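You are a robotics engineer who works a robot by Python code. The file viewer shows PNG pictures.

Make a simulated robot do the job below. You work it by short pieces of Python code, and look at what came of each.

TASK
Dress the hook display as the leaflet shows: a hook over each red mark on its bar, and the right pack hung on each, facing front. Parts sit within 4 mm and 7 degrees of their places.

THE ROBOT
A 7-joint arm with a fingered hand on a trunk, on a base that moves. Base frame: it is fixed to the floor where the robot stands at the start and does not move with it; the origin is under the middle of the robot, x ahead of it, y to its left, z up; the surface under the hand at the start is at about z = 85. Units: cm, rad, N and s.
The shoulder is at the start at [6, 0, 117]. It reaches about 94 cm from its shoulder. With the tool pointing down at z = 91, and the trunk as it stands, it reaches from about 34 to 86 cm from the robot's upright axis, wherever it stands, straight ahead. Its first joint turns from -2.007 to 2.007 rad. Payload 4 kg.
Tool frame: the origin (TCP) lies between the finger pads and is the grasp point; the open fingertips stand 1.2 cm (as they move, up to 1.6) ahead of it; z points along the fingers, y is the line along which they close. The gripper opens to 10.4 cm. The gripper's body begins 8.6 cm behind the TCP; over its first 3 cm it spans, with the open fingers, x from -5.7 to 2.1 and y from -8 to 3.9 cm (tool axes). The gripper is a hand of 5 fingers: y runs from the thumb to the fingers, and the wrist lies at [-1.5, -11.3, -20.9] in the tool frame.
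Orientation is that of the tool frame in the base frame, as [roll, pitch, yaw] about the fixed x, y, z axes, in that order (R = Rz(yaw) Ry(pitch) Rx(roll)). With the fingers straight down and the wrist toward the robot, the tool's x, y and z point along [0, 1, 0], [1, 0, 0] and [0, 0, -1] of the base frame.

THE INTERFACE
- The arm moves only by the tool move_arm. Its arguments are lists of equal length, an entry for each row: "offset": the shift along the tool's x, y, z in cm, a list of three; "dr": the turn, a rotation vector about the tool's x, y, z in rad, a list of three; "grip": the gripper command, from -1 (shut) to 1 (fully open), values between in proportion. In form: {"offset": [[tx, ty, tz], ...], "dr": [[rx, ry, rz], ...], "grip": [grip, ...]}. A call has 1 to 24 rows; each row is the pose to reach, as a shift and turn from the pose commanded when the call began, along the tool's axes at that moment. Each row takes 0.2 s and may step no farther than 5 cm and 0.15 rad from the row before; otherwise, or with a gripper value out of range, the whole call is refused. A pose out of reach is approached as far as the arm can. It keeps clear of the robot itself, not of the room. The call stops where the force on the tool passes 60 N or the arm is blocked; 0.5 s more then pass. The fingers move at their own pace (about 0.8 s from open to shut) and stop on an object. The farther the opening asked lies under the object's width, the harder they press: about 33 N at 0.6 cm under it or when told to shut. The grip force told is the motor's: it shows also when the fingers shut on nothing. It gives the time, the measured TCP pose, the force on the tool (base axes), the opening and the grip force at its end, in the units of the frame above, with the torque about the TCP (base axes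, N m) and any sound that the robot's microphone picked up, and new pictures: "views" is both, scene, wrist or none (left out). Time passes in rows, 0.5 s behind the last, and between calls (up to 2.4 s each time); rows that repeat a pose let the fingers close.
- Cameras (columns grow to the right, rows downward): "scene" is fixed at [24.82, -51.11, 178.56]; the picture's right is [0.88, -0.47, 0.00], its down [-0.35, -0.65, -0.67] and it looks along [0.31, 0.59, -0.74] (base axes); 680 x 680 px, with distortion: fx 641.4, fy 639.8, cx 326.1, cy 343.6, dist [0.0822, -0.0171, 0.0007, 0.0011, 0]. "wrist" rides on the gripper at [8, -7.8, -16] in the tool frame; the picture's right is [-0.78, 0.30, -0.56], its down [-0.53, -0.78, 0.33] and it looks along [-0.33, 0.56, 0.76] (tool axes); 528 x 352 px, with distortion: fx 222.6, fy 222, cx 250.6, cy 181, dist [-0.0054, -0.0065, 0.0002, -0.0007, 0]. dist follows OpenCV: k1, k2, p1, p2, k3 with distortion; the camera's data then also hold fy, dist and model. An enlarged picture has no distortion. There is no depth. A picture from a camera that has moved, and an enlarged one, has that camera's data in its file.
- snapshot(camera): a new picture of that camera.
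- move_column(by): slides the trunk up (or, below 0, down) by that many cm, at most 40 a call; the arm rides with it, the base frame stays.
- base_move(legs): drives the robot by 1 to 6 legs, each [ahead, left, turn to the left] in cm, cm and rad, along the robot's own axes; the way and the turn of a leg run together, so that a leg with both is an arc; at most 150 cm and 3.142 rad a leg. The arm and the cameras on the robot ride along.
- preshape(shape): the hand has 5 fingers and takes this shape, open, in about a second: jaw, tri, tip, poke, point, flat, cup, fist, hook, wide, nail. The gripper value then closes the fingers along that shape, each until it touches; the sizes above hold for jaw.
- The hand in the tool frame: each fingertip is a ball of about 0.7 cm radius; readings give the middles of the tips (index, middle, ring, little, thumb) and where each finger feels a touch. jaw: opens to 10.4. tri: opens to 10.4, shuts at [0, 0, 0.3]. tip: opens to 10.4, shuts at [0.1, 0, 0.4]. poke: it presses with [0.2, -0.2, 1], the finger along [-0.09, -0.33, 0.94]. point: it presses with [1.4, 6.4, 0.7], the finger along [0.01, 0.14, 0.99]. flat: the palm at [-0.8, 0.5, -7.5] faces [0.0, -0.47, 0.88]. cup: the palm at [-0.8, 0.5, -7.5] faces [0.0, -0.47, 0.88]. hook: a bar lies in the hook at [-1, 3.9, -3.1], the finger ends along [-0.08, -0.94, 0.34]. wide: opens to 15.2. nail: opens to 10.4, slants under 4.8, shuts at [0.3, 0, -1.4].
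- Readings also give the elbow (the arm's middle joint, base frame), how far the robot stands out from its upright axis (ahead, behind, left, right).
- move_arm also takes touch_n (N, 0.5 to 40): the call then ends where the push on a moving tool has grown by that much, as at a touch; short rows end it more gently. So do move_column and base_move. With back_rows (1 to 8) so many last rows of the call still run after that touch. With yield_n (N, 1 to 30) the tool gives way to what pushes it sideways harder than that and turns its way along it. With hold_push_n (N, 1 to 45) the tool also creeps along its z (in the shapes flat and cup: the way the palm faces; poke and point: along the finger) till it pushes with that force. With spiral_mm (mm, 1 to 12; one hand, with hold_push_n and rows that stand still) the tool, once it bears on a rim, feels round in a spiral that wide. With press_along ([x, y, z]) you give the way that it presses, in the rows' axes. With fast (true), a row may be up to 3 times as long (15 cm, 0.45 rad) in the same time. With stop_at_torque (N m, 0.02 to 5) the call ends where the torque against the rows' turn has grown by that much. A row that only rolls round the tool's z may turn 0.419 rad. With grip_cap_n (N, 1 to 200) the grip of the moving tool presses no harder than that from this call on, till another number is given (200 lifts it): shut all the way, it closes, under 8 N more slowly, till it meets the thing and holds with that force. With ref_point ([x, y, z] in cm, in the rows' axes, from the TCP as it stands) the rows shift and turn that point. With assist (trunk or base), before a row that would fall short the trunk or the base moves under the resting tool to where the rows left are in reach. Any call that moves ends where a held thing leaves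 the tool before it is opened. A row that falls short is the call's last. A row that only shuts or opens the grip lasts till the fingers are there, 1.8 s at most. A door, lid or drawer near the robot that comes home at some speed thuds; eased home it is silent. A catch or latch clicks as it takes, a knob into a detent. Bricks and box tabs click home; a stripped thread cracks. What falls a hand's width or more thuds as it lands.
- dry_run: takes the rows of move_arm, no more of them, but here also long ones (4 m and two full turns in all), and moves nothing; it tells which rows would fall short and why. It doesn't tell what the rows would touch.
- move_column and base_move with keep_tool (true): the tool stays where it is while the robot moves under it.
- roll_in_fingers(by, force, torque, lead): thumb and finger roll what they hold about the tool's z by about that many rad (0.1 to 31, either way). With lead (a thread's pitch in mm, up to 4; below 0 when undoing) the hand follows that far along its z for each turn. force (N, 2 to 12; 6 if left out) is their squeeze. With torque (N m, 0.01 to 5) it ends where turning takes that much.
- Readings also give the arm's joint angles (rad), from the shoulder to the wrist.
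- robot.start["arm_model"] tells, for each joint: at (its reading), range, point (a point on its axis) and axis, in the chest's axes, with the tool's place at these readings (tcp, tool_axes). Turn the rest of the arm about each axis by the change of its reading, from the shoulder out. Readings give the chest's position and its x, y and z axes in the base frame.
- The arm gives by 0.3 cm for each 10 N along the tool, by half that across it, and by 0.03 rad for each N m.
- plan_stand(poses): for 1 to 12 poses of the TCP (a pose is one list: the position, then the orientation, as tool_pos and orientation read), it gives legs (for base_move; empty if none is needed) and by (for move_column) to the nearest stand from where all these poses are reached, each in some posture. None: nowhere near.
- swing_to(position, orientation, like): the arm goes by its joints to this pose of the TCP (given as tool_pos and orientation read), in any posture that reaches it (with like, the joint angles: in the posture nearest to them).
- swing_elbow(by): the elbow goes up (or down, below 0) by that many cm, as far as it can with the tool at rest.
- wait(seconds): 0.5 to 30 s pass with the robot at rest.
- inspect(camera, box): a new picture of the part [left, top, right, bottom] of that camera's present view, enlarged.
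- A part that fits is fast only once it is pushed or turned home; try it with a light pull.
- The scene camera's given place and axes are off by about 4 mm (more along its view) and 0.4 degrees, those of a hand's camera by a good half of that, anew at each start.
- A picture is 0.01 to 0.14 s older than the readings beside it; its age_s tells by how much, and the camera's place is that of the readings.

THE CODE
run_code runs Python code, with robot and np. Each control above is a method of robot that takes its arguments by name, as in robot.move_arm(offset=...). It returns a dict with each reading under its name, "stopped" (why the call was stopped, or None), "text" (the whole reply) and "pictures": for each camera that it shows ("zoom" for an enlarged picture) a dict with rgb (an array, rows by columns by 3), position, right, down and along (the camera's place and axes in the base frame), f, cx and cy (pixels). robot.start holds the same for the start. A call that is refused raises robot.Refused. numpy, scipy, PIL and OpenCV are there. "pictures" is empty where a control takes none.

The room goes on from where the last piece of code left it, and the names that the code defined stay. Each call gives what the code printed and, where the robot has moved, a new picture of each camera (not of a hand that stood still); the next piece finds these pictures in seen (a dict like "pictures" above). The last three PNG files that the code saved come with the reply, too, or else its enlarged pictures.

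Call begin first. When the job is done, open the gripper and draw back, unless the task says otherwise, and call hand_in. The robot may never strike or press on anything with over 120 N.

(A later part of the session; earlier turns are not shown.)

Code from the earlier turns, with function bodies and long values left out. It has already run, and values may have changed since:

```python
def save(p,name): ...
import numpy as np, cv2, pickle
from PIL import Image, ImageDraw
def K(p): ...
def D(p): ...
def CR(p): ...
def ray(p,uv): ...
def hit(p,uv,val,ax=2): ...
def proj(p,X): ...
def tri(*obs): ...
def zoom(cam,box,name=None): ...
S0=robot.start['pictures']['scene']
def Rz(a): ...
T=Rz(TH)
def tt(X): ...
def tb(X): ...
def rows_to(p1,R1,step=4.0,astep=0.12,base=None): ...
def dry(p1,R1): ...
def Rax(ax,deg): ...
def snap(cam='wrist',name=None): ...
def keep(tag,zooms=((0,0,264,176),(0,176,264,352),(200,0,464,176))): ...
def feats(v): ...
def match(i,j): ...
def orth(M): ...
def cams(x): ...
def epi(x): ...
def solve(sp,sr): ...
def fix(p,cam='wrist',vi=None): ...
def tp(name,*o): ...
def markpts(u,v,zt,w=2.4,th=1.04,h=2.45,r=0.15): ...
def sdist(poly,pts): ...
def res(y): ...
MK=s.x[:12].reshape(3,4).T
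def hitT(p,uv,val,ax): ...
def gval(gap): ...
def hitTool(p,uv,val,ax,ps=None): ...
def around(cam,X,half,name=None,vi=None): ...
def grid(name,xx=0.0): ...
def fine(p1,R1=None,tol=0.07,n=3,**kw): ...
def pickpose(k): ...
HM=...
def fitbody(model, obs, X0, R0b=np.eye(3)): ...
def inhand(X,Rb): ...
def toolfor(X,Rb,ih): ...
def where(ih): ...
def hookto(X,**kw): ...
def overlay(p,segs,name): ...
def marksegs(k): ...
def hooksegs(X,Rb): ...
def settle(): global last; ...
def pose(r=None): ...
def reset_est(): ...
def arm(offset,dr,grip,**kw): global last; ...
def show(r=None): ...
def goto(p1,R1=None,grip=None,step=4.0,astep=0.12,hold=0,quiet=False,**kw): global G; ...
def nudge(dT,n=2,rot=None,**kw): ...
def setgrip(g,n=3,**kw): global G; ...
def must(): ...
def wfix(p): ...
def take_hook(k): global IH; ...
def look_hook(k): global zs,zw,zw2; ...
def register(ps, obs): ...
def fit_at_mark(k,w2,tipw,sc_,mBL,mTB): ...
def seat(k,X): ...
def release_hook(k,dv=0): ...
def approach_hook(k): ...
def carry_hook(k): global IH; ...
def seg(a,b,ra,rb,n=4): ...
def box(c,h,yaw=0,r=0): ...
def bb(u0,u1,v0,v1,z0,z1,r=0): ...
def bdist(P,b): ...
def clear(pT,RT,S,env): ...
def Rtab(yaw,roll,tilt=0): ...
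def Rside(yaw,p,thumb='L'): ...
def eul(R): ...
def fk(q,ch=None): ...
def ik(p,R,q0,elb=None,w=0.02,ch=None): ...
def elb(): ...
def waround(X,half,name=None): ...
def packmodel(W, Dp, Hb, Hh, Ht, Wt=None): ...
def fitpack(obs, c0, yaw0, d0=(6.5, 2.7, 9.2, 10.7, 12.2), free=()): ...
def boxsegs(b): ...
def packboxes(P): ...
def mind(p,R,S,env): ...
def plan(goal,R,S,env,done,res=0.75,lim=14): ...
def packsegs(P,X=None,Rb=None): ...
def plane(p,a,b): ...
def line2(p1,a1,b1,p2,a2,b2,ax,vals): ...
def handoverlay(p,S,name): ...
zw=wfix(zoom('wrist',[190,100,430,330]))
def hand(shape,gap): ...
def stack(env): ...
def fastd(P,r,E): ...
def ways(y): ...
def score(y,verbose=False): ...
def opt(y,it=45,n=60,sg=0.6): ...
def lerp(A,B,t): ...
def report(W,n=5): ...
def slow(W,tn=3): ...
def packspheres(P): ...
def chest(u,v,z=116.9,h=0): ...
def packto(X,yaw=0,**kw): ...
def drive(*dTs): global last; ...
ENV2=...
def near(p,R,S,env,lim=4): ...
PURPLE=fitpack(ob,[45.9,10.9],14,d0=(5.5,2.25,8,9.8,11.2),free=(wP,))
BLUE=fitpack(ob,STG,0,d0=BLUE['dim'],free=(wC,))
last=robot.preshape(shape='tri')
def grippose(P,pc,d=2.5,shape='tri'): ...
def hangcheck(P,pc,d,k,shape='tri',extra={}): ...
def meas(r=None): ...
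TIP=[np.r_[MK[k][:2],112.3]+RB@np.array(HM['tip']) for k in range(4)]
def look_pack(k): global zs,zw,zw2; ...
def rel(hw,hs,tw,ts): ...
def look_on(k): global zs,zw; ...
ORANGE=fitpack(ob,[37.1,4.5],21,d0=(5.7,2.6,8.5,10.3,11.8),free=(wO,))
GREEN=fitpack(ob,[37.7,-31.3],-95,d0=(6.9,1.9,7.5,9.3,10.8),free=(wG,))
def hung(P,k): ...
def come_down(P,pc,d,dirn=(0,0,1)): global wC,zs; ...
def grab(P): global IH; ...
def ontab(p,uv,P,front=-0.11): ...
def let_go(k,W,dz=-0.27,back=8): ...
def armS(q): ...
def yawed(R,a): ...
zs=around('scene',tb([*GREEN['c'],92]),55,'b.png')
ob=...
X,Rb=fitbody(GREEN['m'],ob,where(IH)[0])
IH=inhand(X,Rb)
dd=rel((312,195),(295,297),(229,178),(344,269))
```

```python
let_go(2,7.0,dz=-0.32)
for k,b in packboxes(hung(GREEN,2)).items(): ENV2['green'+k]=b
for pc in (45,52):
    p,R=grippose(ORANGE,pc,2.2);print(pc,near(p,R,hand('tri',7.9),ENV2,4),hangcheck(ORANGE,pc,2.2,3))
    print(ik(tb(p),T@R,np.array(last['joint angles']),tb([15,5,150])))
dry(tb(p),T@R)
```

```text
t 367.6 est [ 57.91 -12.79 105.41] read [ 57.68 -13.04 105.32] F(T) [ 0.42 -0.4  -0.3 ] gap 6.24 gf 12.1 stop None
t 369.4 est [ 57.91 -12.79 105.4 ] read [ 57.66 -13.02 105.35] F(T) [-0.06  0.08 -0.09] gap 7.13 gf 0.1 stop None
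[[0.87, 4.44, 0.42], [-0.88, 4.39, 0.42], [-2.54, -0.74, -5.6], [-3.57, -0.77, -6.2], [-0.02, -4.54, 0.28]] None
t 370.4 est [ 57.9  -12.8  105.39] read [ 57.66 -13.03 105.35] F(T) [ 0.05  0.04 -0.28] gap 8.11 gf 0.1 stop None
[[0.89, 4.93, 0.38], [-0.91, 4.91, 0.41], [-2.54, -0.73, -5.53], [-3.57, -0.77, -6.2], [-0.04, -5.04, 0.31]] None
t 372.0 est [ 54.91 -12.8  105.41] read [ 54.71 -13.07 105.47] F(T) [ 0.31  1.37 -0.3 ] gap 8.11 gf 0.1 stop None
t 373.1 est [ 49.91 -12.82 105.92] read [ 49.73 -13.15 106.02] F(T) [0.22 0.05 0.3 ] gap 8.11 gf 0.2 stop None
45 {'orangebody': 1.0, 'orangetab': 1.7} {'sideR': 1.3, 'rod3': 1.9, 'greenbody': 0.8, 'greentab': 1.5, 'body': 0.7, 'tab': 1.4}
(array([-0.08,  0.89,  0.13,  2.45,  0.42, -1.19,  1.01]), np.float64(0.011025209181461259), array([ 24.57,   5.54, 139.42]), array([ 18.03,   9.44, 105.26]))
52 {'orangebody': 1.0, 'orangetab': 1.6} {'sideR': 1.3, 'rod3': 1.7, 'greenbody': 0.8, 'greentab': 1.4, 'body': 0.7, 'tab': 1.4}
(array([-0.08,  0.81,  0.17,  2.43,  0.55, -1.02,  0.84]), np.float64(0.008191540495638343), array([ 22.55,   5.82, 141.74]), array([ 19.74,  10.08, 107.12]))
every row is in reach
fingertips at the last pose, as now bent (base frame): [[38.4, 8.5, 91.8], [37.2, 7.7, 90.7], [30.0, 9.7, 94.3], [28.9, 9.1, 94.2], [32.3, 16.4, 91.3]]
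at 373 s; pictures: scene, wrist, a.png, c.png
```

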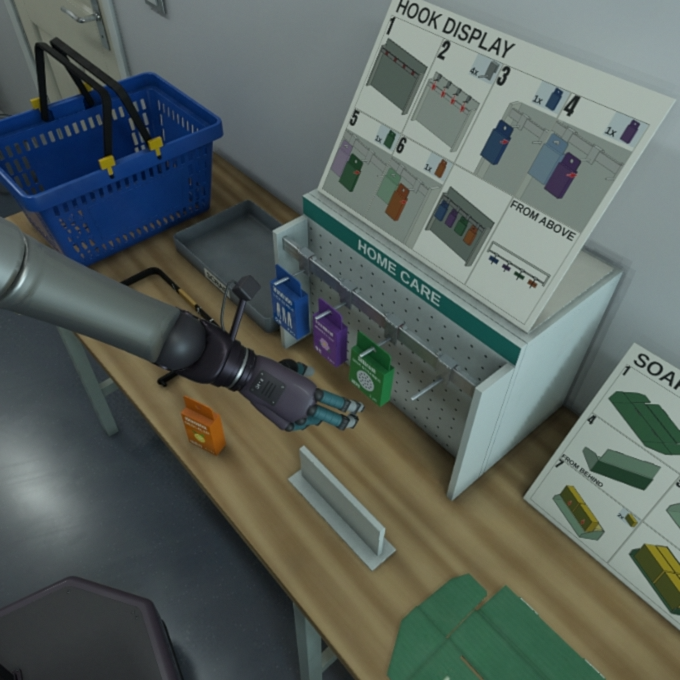

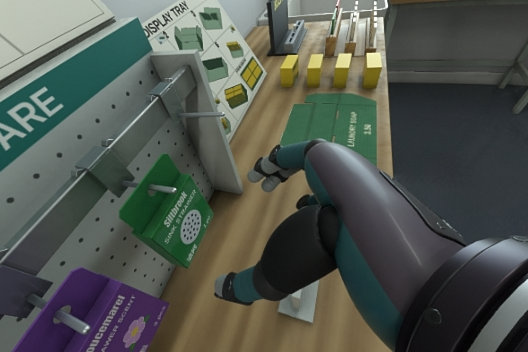

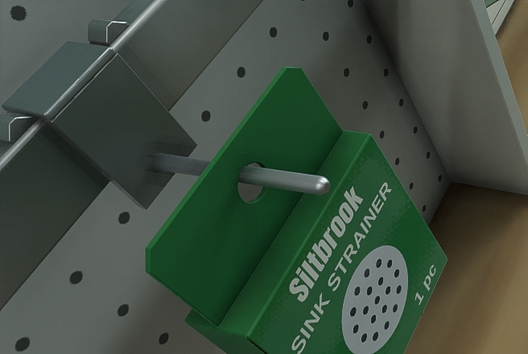

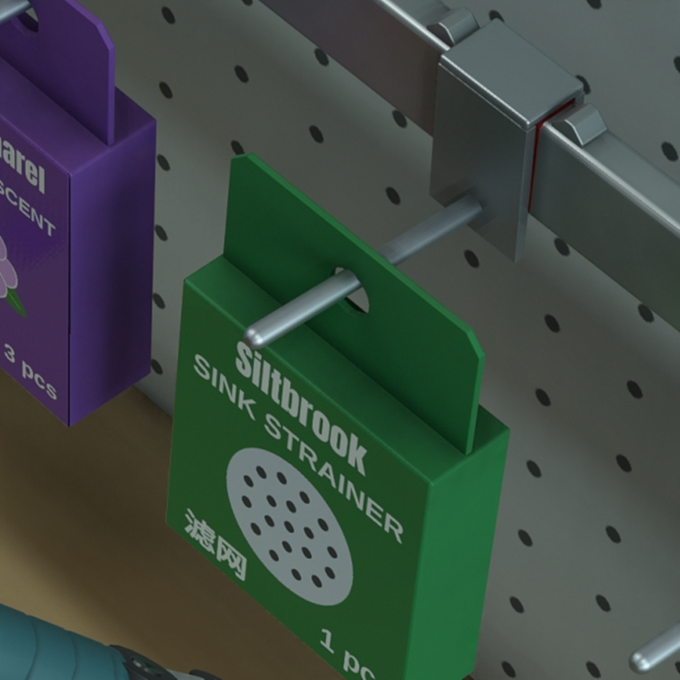

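```python
ob=[(zw,k,uv) for k,uv in dict(FTR=(370,134),BTL=(184,323),hole=(251,182),FBR=(449,262)).items()]+[(zs,k,uv) for k,uv in dict(FTL=(184,279),FTR=(430,484),BTR=(509,430),hole=(351,291),FBL=(166,518)).items()]
fitbody(GREEN['m'],ob,[58.2,-13,109])
goto(tb([43,-4,108]),T@Rside(10,47));elb()
come_down(ORANGE,47,2.2)
```

```text
fit T [ 58.27 -12.8  108.6 ] rot deg [0.53 2.13 0.42] res 0.0991508735648866
t 374.2 est [ 42.97  -3.98 108.03] read [ 42.55  -4.07 108.23] F(T) [-0.38 -0.32 -0.4 ] gap 8.11 gf 0.1 stop None
   q [0.314, 0.269, 0.38, 2.295, 0.993, -0.555, 0.302] elbow T [  5.54   4.5  151.49]
clearance [0.95 0.95 0.95 1.01 1.25 1.25 1.36 1.61 2.2  2.98 3.84 4.75]
t 376.2 est [ 36.84   4.41 102.53] read [ 36.4    4.25 102.54] F(T) [-0.42  0.4   0.2 ] gap 7.67 gf 0.1 stop None
   q [0.288, 0.387, 0.529, 2.552, 0.677, -0.84, 0.621] elbow T [  8.97   2.86 150.  ]
t 377.4 est [36.9   4.39 97.03] read [36.84  4.09 97.07] F(T) [-0.09 -0.39  0.3 ] gap 7.67 gf 0.0 stop None
t 380.0 est [36.87  4.39 91.51] read [36.65  4.06 91.4 ] F(T) [-0.04 -0.2   0.4 ] gap 7.67 gf 0.0 stop None
   q [0.216, 0.939, 0.387, 2.449, 0.422, -1.251, 0.756] elbow T [ 23.12  -2.46 138.36]
at 380 s; pictures: scene, wrist, a.png, b.png
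```

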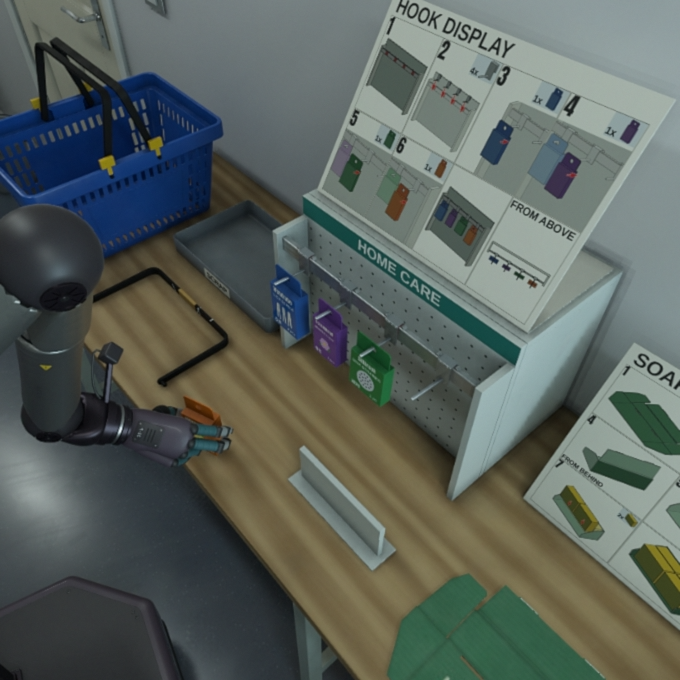

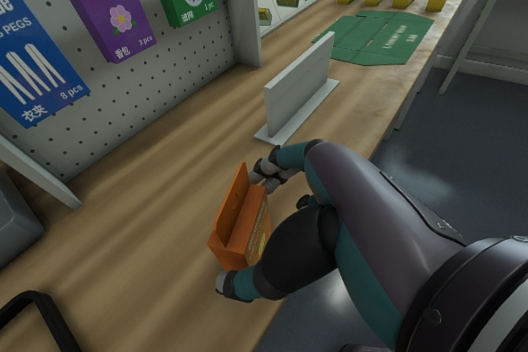

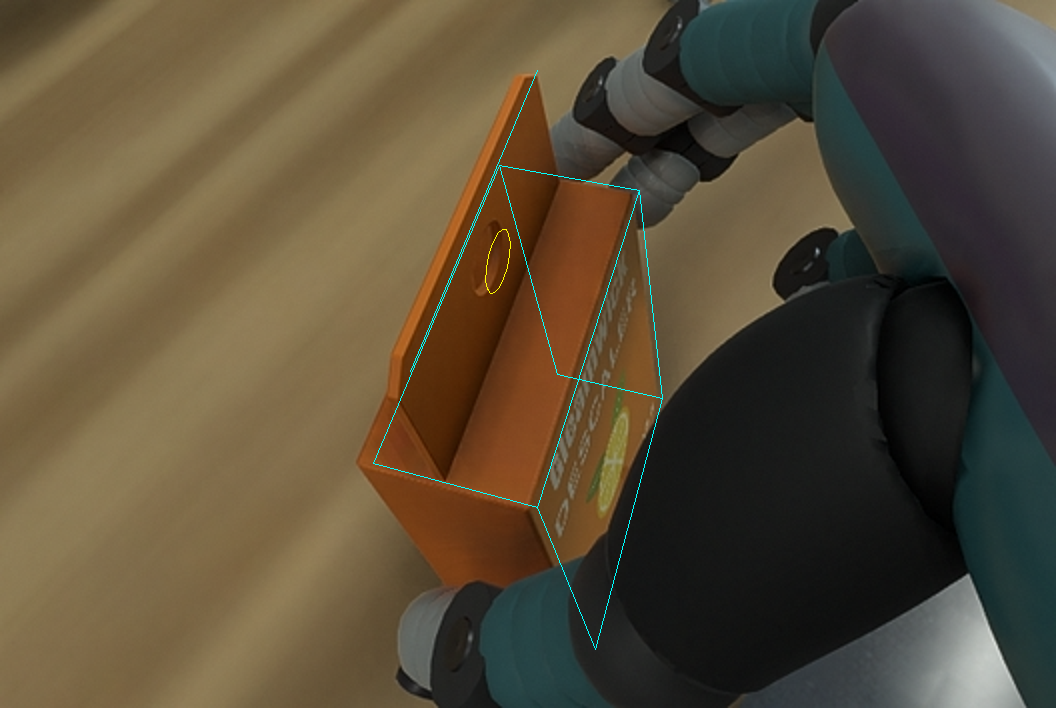

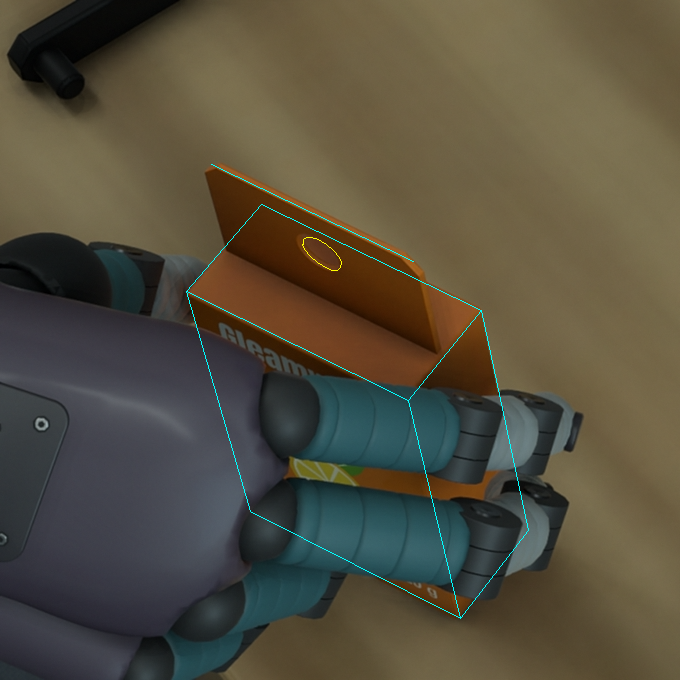

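```python
f2=Rz(np.radians(ORANGE['yaw']))[:,0]
nudge(0.15*f2,n=1);ORANGE['c']=ORANGE['c']+0.15*f2[:2]
grab(ORANGE)
packto([41,3,110],15); packto([49,-21,111],0.2);elb()
packto(TIP[3]+[-1.7,0.05,-0.1],0.2,step=1.5,touch_n=3); elb();print(last['touch'])
look_pack(3)
```

```text
t 380.6 est [37.02  4.43 91.49] read [36.82  4.16 91.38] F(T) [-0.43  1.74 -0.8 ] gap 7.67 gf 0.0 stop None
t 381.3 est [37.02  4.42 91.47] read [36.84  4.16 91.39] F(T) [ 0.01  0.12 -0.08] gap 6.46 gf 0.1 stop None
[[0.92, 3.82, 0.42], [-0.89, 4.02, 0.4], [-2.49, -0.68, -5.62], [-3.57, -0.77, -6.2], [0.01, -4.04, 0.31]] None
t 383.2 est [37.03  4.42 91.46] read [36.83  4.16 91.38] F(T) [ 0.03 -0.14 -0.02] gap 5.19 gf 12.1 stop None
[[0.88, 3.36, 0.4], [-0.92, 3.4, 0.38], [-2.52, -0.59, -6.49], [-3.61, -0.72, -6.93], [-0.02, -3.36, 0.28]] [[0.88, 2.86, 0.39], [-0.9, 2.86, 0.42], None, None, [0.01, -2.9, 0.26]]
t 385.3 est [37.02  4.41 95.44] read [36.77  4.15 95.33] F(T) [ 0.78 -0.17 -0.7 ] gap 5.17 gf 12.0 stop None
t 386.4 est [ 40.75   2.9  106.29] read [ 40.51   2.75 106.25] F(T) [-0.38 -0.32 -0.9 ] gap 5.15 gf 10.3 stop None
   pack at [ 41.     3.01 109.99] [-0.03  0.01 15.03]
t 389.1 est [ 48.75 -21.03 107.3 ] read [ 48.6  -21.15 107.29] F(T) [ 0.28 -0.58 -0.6 ] gap 5.15 gf 10.7 stop None
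   pack at [ 49.01 -20.98 111.  ] [-0.01  0.02  0.24]
   q [0.461, 0.525, 0.22, 1.908, 0.998, -0.408, 0.148] elbow T [ 11.2   -1.62 147.91]
t 391.7 est [ 53.52 -23.09 105.77] read [ 53.21 -23.4  105.86] F(T) [-0.02 -0.1  -0.2 ] gap 5.15 gf 10.7 stop None
   pack at [ 53.78 -23.04 109.47] [-0.01  0.02  0.24]
   q [0.403, 0.656, 0.173, 1.726, 1.1, -0.382, 0.045] elbow T [ 15.05  -3.2  145.26]
[[0.76, 2.75, 0.33], [-0.88, 2.86, 0.45], None, None, [-0.06, -2.91, 0.34]]
at 392 s; pictures: scene, wrist, a.png, b.png, c.png
```

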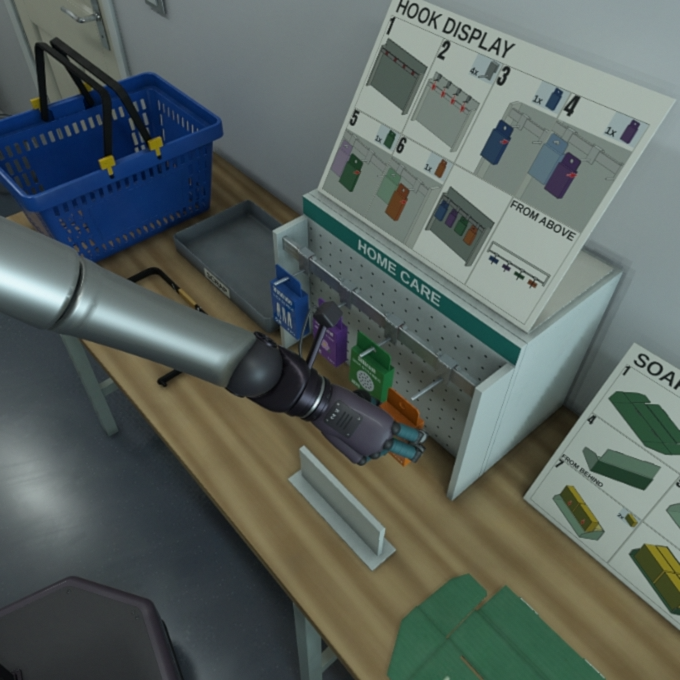

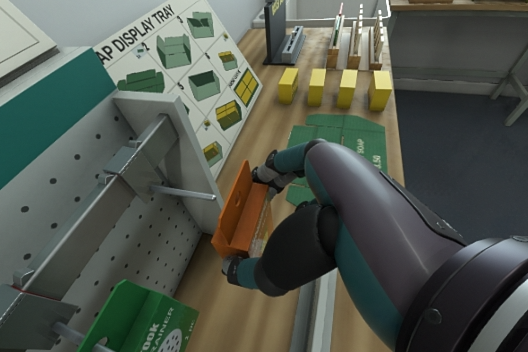

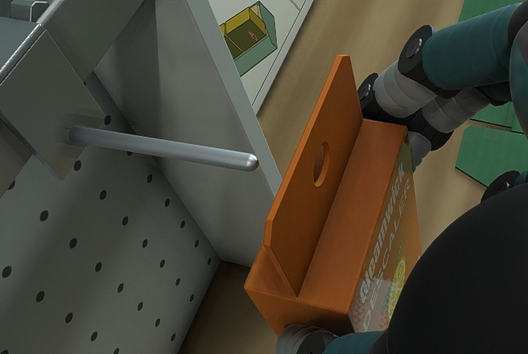

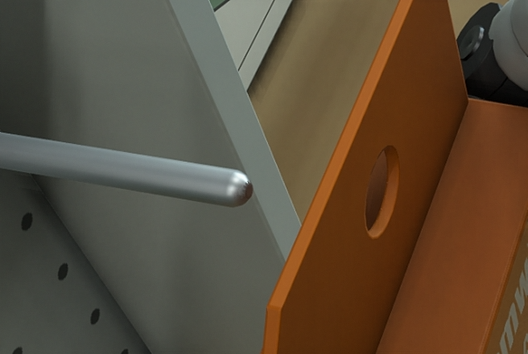

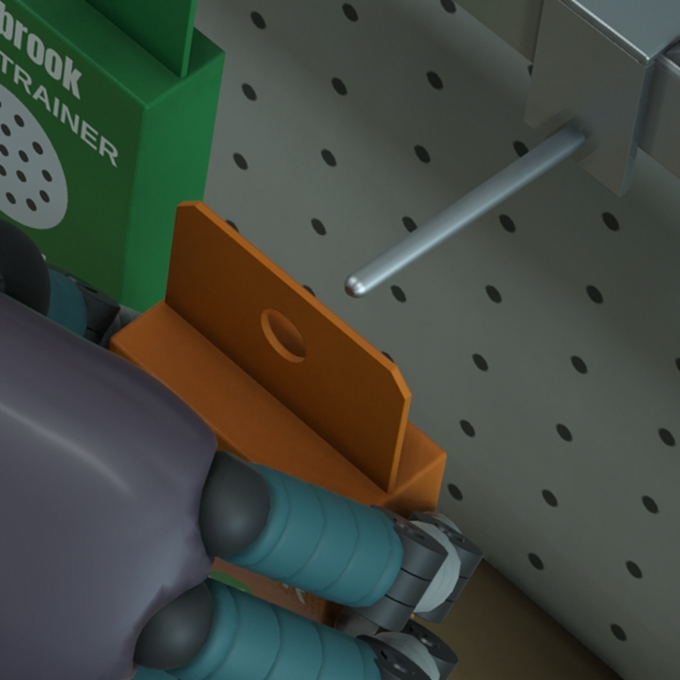

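```python
dd=rel((382,191),(283,336),(233,188),(357,285))
ob=[(zw,k,uv) for k,uv in dict(FTR=(407,126),BTL=(244,286),hole=(320,164),FTL=(346,316)).items()]+[(zs,k,uv) for k,uv in dict(FTL=(110,341),BTR=(446,454),hole=(286,334)).items()]
X,Rb=fitbody(ORANGE['m'],ob,where(IH)[0]);IH=inhand(X,Rb)
assert np.abs(dd[1:]).max()<0.7
nudge([dd[0]-1.2,dd[1],dd[2]+0.04],n=3,touch_n=3)
look_pack(3)
```

```text
hole [ 53.68 -23.19 109.64] [0.03 0.03] tip [ 55.73 -23.04 109.22] [0.03 0.03] tip-hole [ 2.05  0.14 -0.42]
fit T [ 53.7  -23.19 109.55] rot deg [-0.4  -1.15  0.16] res 0.11263612651496267
t 393.0 est [ 54.38 -22.94 105.41] read [ 54.22 -23.12 105.47] F(T) [-0.08  0.12 -0.4 ] gap 5.15 gf 10.6 stop None
at 393 s; pictures: scene, wrist, a.png, b.png, c.png
```

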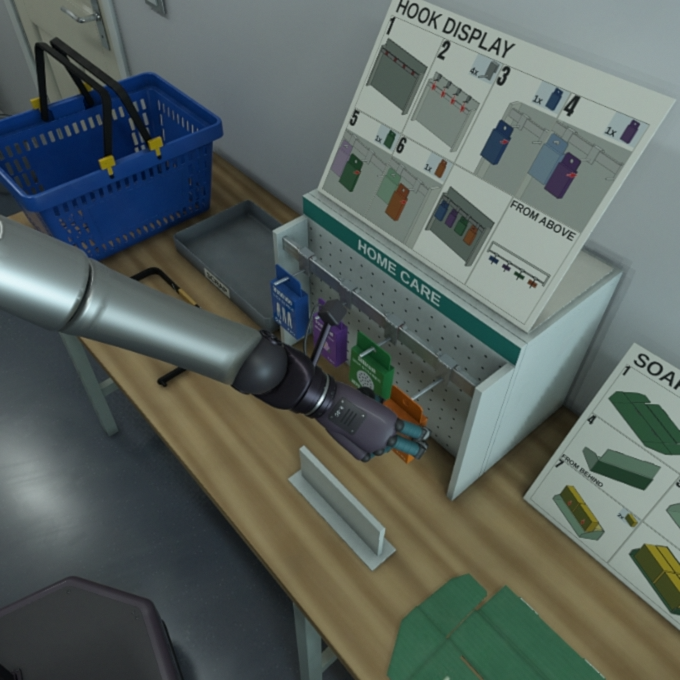

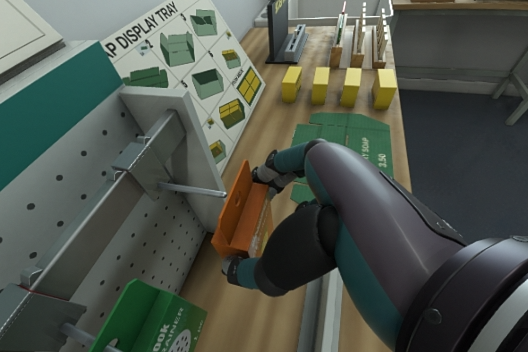

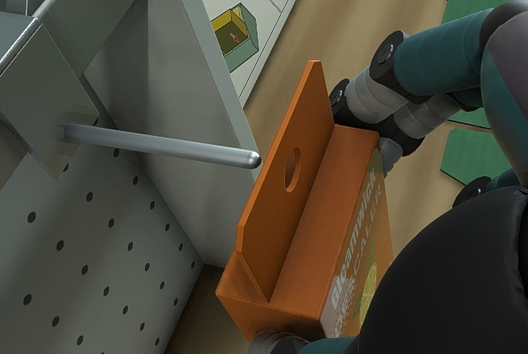

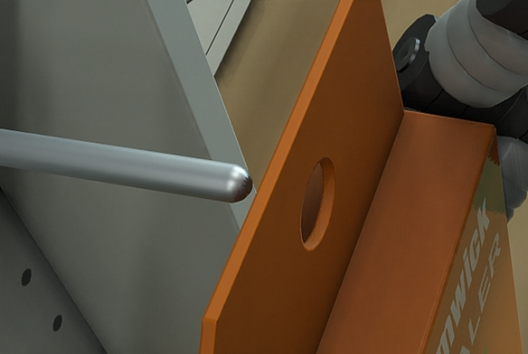

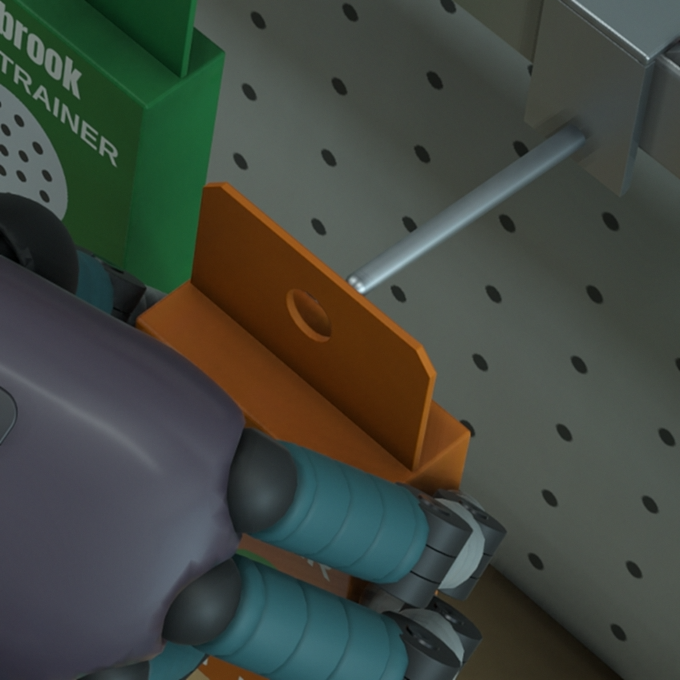

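```python
dd=rel((318,204),(309,315),(233,183),(357,285))
nudge([0.4,dd[1],dd[2]+0.06],n=1)
nudge([dd[0]-0.4-0.11+2.72,0.0,-0.33],n=12,touch_n=2.5)
look_on(3)
```

```text
hole [ 54.53 -23.01 109.31] [0.02 0.02] tip [ 55.68 -23.08 109.28] [0.02 0.02] tip-hole [ 1.15 -0.07 -0.03]
t 393.6 est [ 54.79 -22.99 105.45] read [ 54.62 -23.09 105.55] F(T) [-0.41 -0.01 -1.6 ] gap 5.15 gf 10.7 stop None
t 396.4 est [ 58.13 -23.   105.12] read [ 57.84 -23.25 105.12] F(T) [-0.2   0.04 -0.7 ] gap 5.13 gf 9.7 stop None
at 396 s; pictures: scene, wrist, a.png, c.png
```

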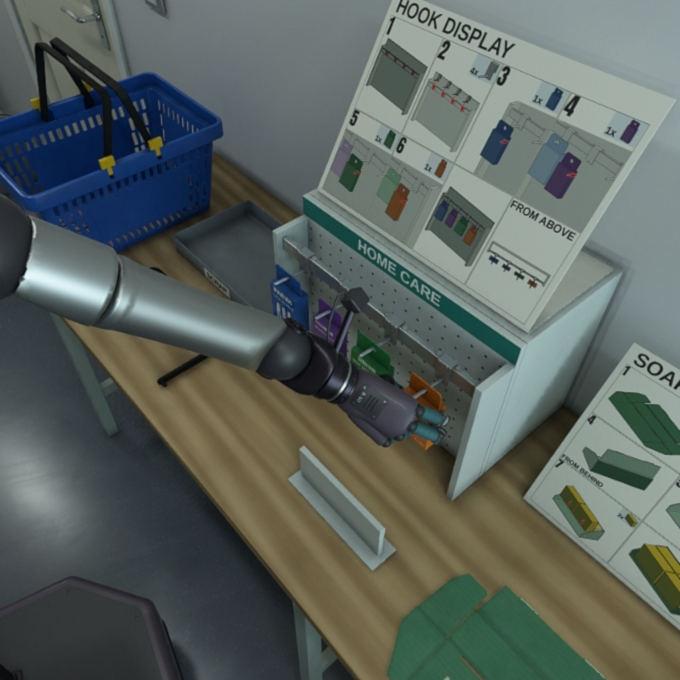

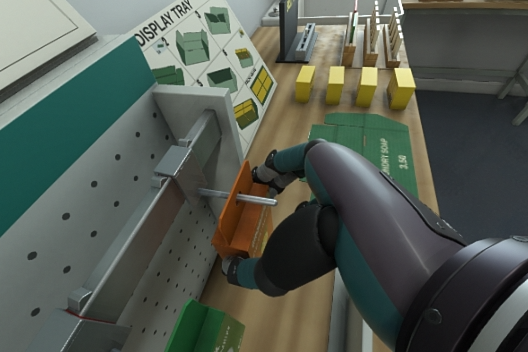

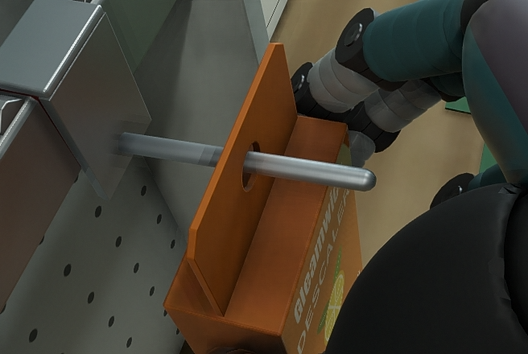

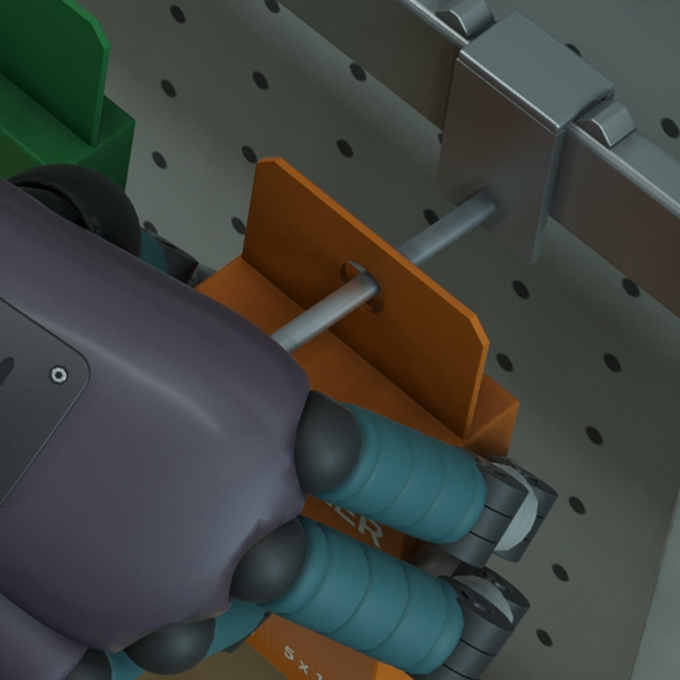

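```python
nudge([-0.05,-0.08,0],n=1)
let_go(3,5.85,dz=-0.27)
goto(tb([43,-14,110]),T@Rside(25,35))
robot.wait(seconds=10)
F1=fix(zoom('scene',[260,240,370,350],'a.png'),'scene');F2=fix(zoom('scene',[340,315,470,445],'b.png'),'scene')
```

```text
t 396.9 est [ 58.06 -23.06 105.16] read [ 57.76 -23.21 105.36] F(T) [ 0.45  0.62 -0.3 ] gap 5.13 gf 9.9 stop None
t 397.7 est [ 58.07 -23.07 104.91] read [ 57.86 -23.31 105.  ] F(T) [ 0.65 -0.76 -1.  ] gap 5.13 gf 9.8 stop None
t 399.4 est [ 58.07 -23.07 104.92] read [ 57.86 -23.31 105.01] F(T) [ 0.08  0.01 -0.24] gap 6.2 gf 0.1 stop None
[[0.94, 3.67, 0.4], [-0.95, 3.79, 0.37], [-2.48, -0.63, -5.63], [-3.57, -0.74, -6.21], [0.02, -3.88, 0.26]] None
t 400.4 est [ 58.07 -23.07 104.93] read [ 57.86 -23.31 105.01] F(T) [-0.01  0.25  0.17] gap 7.24 gf 0.0 stop None
[[0.91, 4.26, 0.43], [-0.86, 4.4, 0.4], [-2.48, -0.63, -5.63], [-3.57, -0.74, -6.21], [0.05, -4.4, 0.3]] None
t 402.2 est [ 55.06 -23.07 104.93] read [ 54.82 -23.26 104.89] F(T) [ 0.39 -0.09 -0.3 ] gap 7.24 gf 0.1 stop None
t 403.3 est [ 50.08 -23.05 105.39] read [ 49.93 -23.15 105.2 ] F(T) [0.34 0.13 0.  ] gap 7.24 gf 0.0 stop None
t 404.6 est [ 43.   -13.97 109.99] read [ 42.81 -14.03 109.95] F(T) [-0.17  0.14 -0.6 ] gap 7.22 gf 0.0 stop None
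at 415 s; pictures: scene, wrist, c.png, a.png, b.png
```

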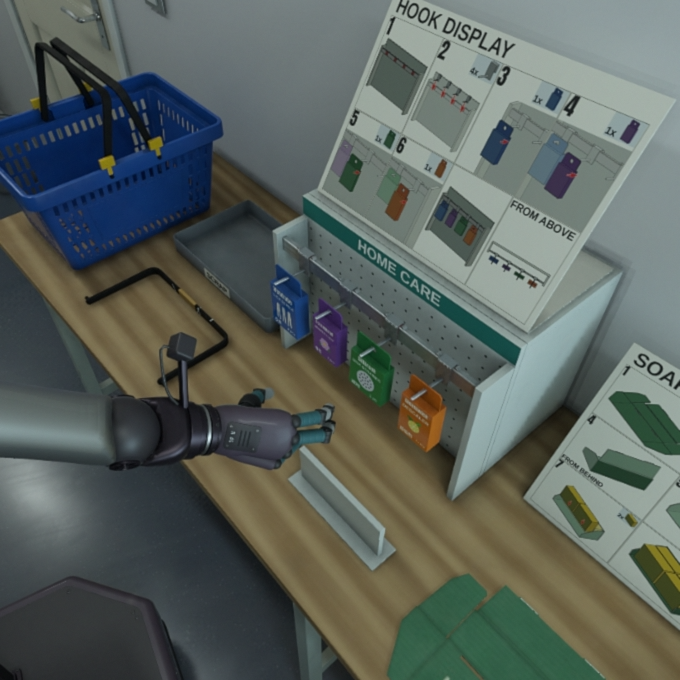

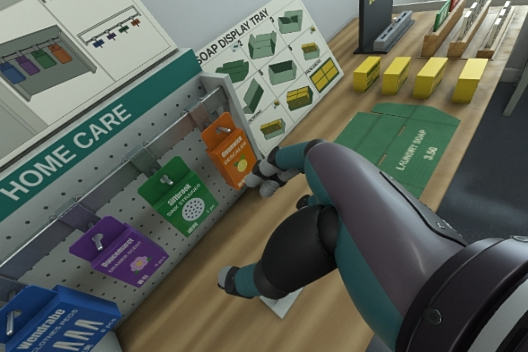

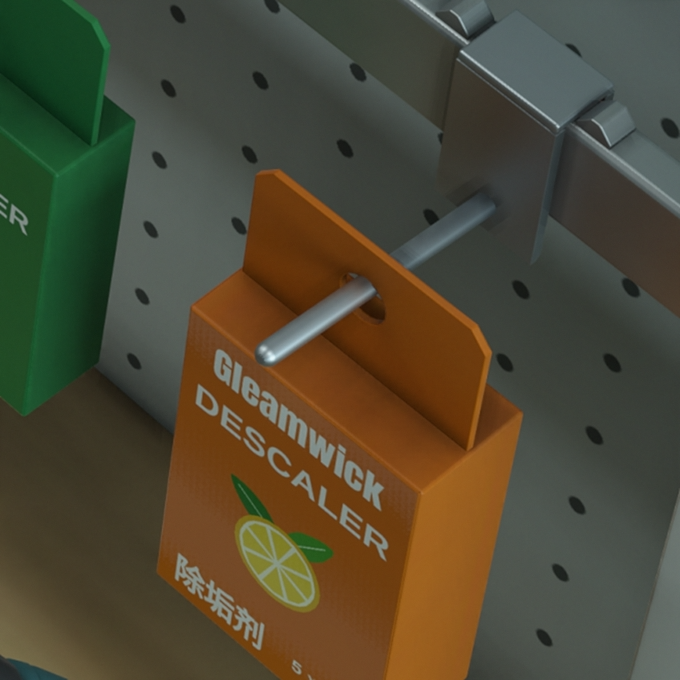

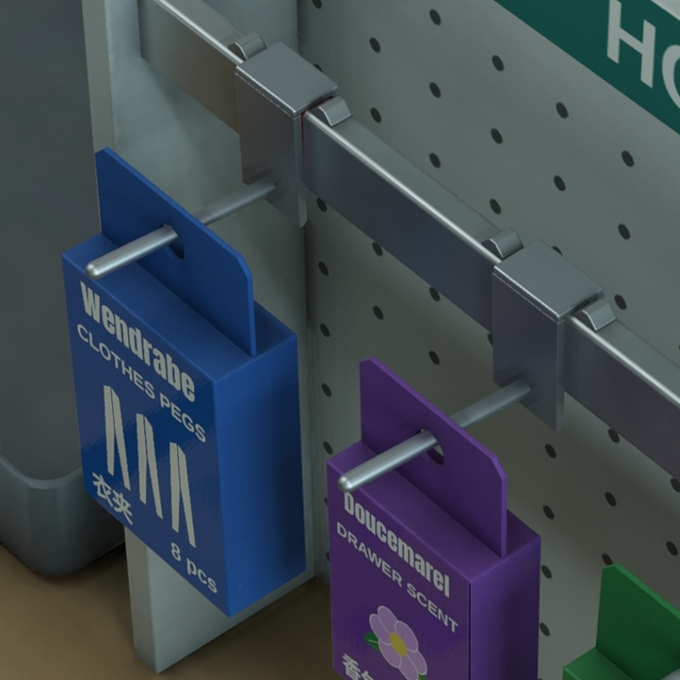

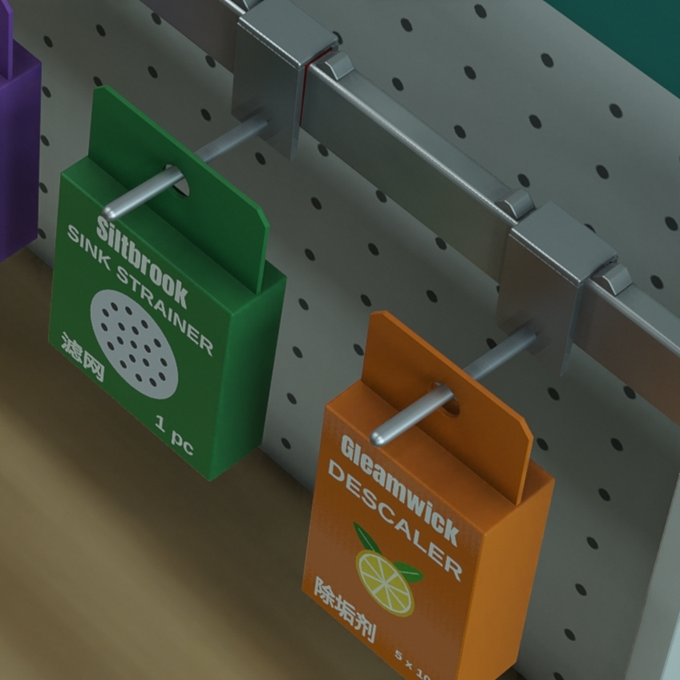

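```python
src=np.array([(268,118),(489,342),(694,551),(885,746),(118,308),(339,520),(544,719),(737,905)],float)
dst=np.array([(62,v) for v in (7,-3,-13,-23)]+[(55.42,v) for v in (7,-3,-13,-23)],float)
Hm,_=cv2.findHomography(src,dst);print('leaflet tab places',cv2.perspectiveTransform(np.array([[(184,224),(406,441),(609,643),(802,833)]],float),Hm)[0])
for n,P,k,p,o in [('blue',BLUE,0,F1,dict(FTL=(62,254),FTR=(214,381),BTR=(296,335),FBL=(84,488),FBR=(229,617),BBR=(305,570),hole=(176,241))),
  ('purple',PURPLE,1,F1,dict(FTL=(327,460),FTR=(469,581),BTR=(540,537),hole=(434,447))),
  ('green',GREEN,2,F2,dict(FTL=(61,173),FTR=(231,314),BTR=(286,277),FBL=(48,340),FBR=(211,481),BBR=(262,443),hole=(178,180))),
  ('orange',ORANGE,3,F2,dict(FTL=(326,405),FTR=(484,533),BTR=(554,480),FBL=(302,587),BBR=(516,662),hole=(447,399)))]:
    print(n);fitbody(P['m'],[(p,a,b) for a,b in o.items()],[58.2,MK[k][1],108.8])
for k,p,o in [(0,F1,dict(FL=(236,67),BL=(279,40),BR=(338,87),FR=(296,114),PR=(299,227),tip=(94,269))),(1,F1,dict(FL=(494,267),BL=(538,239),BR=(603,290),FR=(559,319),PR=(555,431),tip=(347,482))),
   (2,F2,dict(FL=(239,18),BR=(338,41),FR=(300,67),PR=(291,159),tip=(111,212))),(3,F2,dict(FL=(511,228),BL=(549,202),BR=(618,254),FR=(580,281),PR=(560,376),tip=(379,437)))]:
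    X=hitT(p,(np.array(o['FL'])+o['BR'])/2,112.3,2);print('hook',k+1,'offset from mark',X[:2]-MK[k][:2],end='  ')
    fitbody(HM,[(p,a,b) for a,b in o.items()],np.r_[MK[k][:2],112.3])
goto(tb([36,2,120]),T@Rside(10,45),grip=1.0)
now=snap('scene')['rgb'].astype(int);Image.fromarray(np.clip(np.abs(now-S0['rgb'].astype(int))*4,0,255).astype(np.uint8)).save('a.png')
```

```text
leaflet tab places [[ 58.35   7.01]
 [ 58.4   -3.01]
 [ 58.37 -12.92]
 [ 58.39 -22.94]]
blue
fit T [ 58.35   7.4  108.33] rot deg [-0.76  0.34 -0.02] res 0.042514400467187116
purple
fit T [ 58.28  -3.03 108.75] rot deg [-1.79  0.66 -0.88] res 0.05365151240602655
green
fit T [ 58.2  -12.82 108.63] rot deg [0.2  1.39 1.23] res 0.08841038013985618
orange
fit T [ 58.72 -22.74 107.93] rot deg [-0.99  0.46  0.79] res 0.05655537850580983
hook 1 offset from mark [-0.09 -0.09]  fit T [ 62.     7.03 112.16] rot deg [ 0.94 -0.46  0.92] res 0.05167900435934763
hook 2 offset from mark [-0.08 -0.17]  fit T [ 62.22  -2.86 111.91] rot deg [ 0.89 -0.67  0.55] res 0.02817057076383772
hook 3 offset from mark [-0.04 -0.01]  fit T [ 62.54 -12.55 111.52] rot deg [ 0.76 -1.9  -0.28] res 0.028911659409881465
hook 4 offset from mark [-0.03 -0.09]  fit T [ 62.41 -22.9  111.8 ] rot deg [-0.33 -0.12  0.4 ] res 0.025244018447069076
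t 418.0 est [ 36.     1.98 120.  ] read [ 35.76   1.66 119.97] F(T) [ 0.4 -0.5  0.8] gap 9.89 gf 0.1 stop None
at 418 s; pictures: scene, wrist, a.png
```

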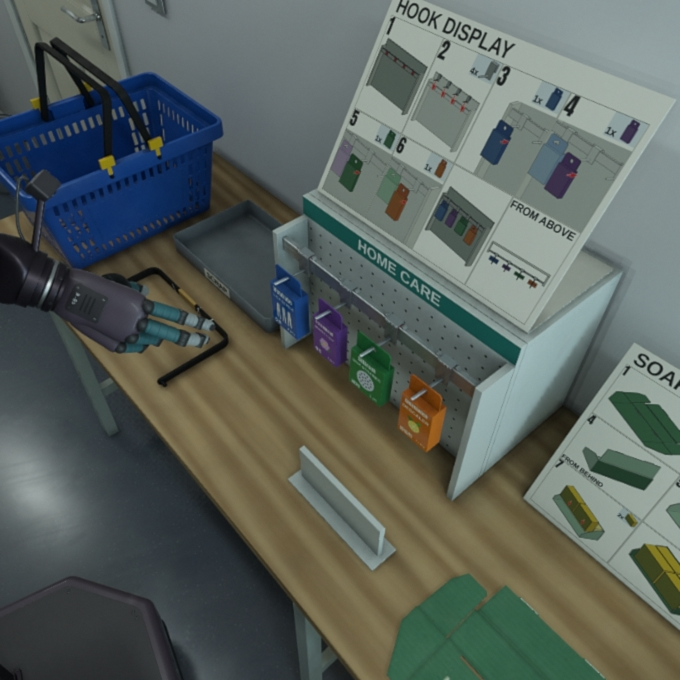

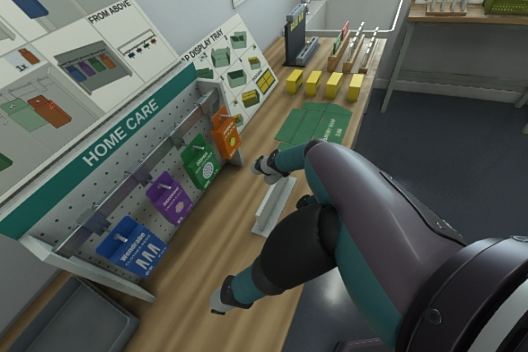

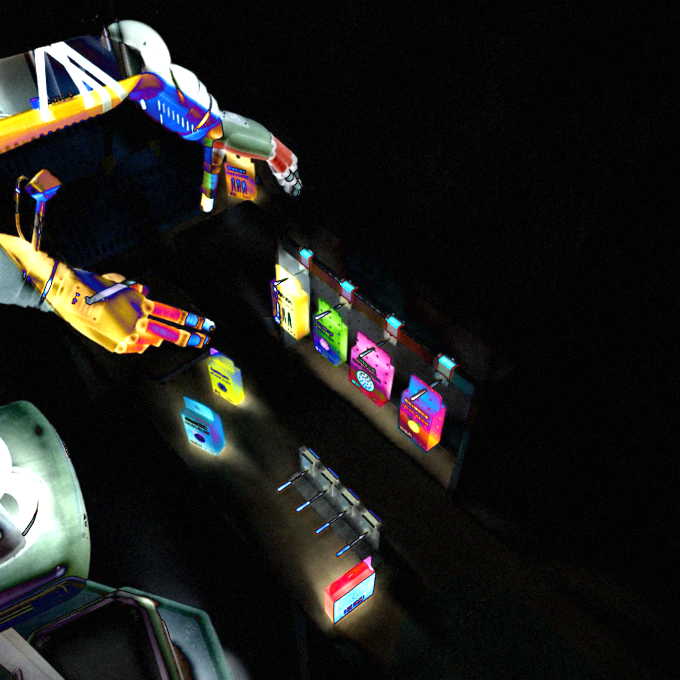

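Request:
hand_in()

```text
Handed in.
```

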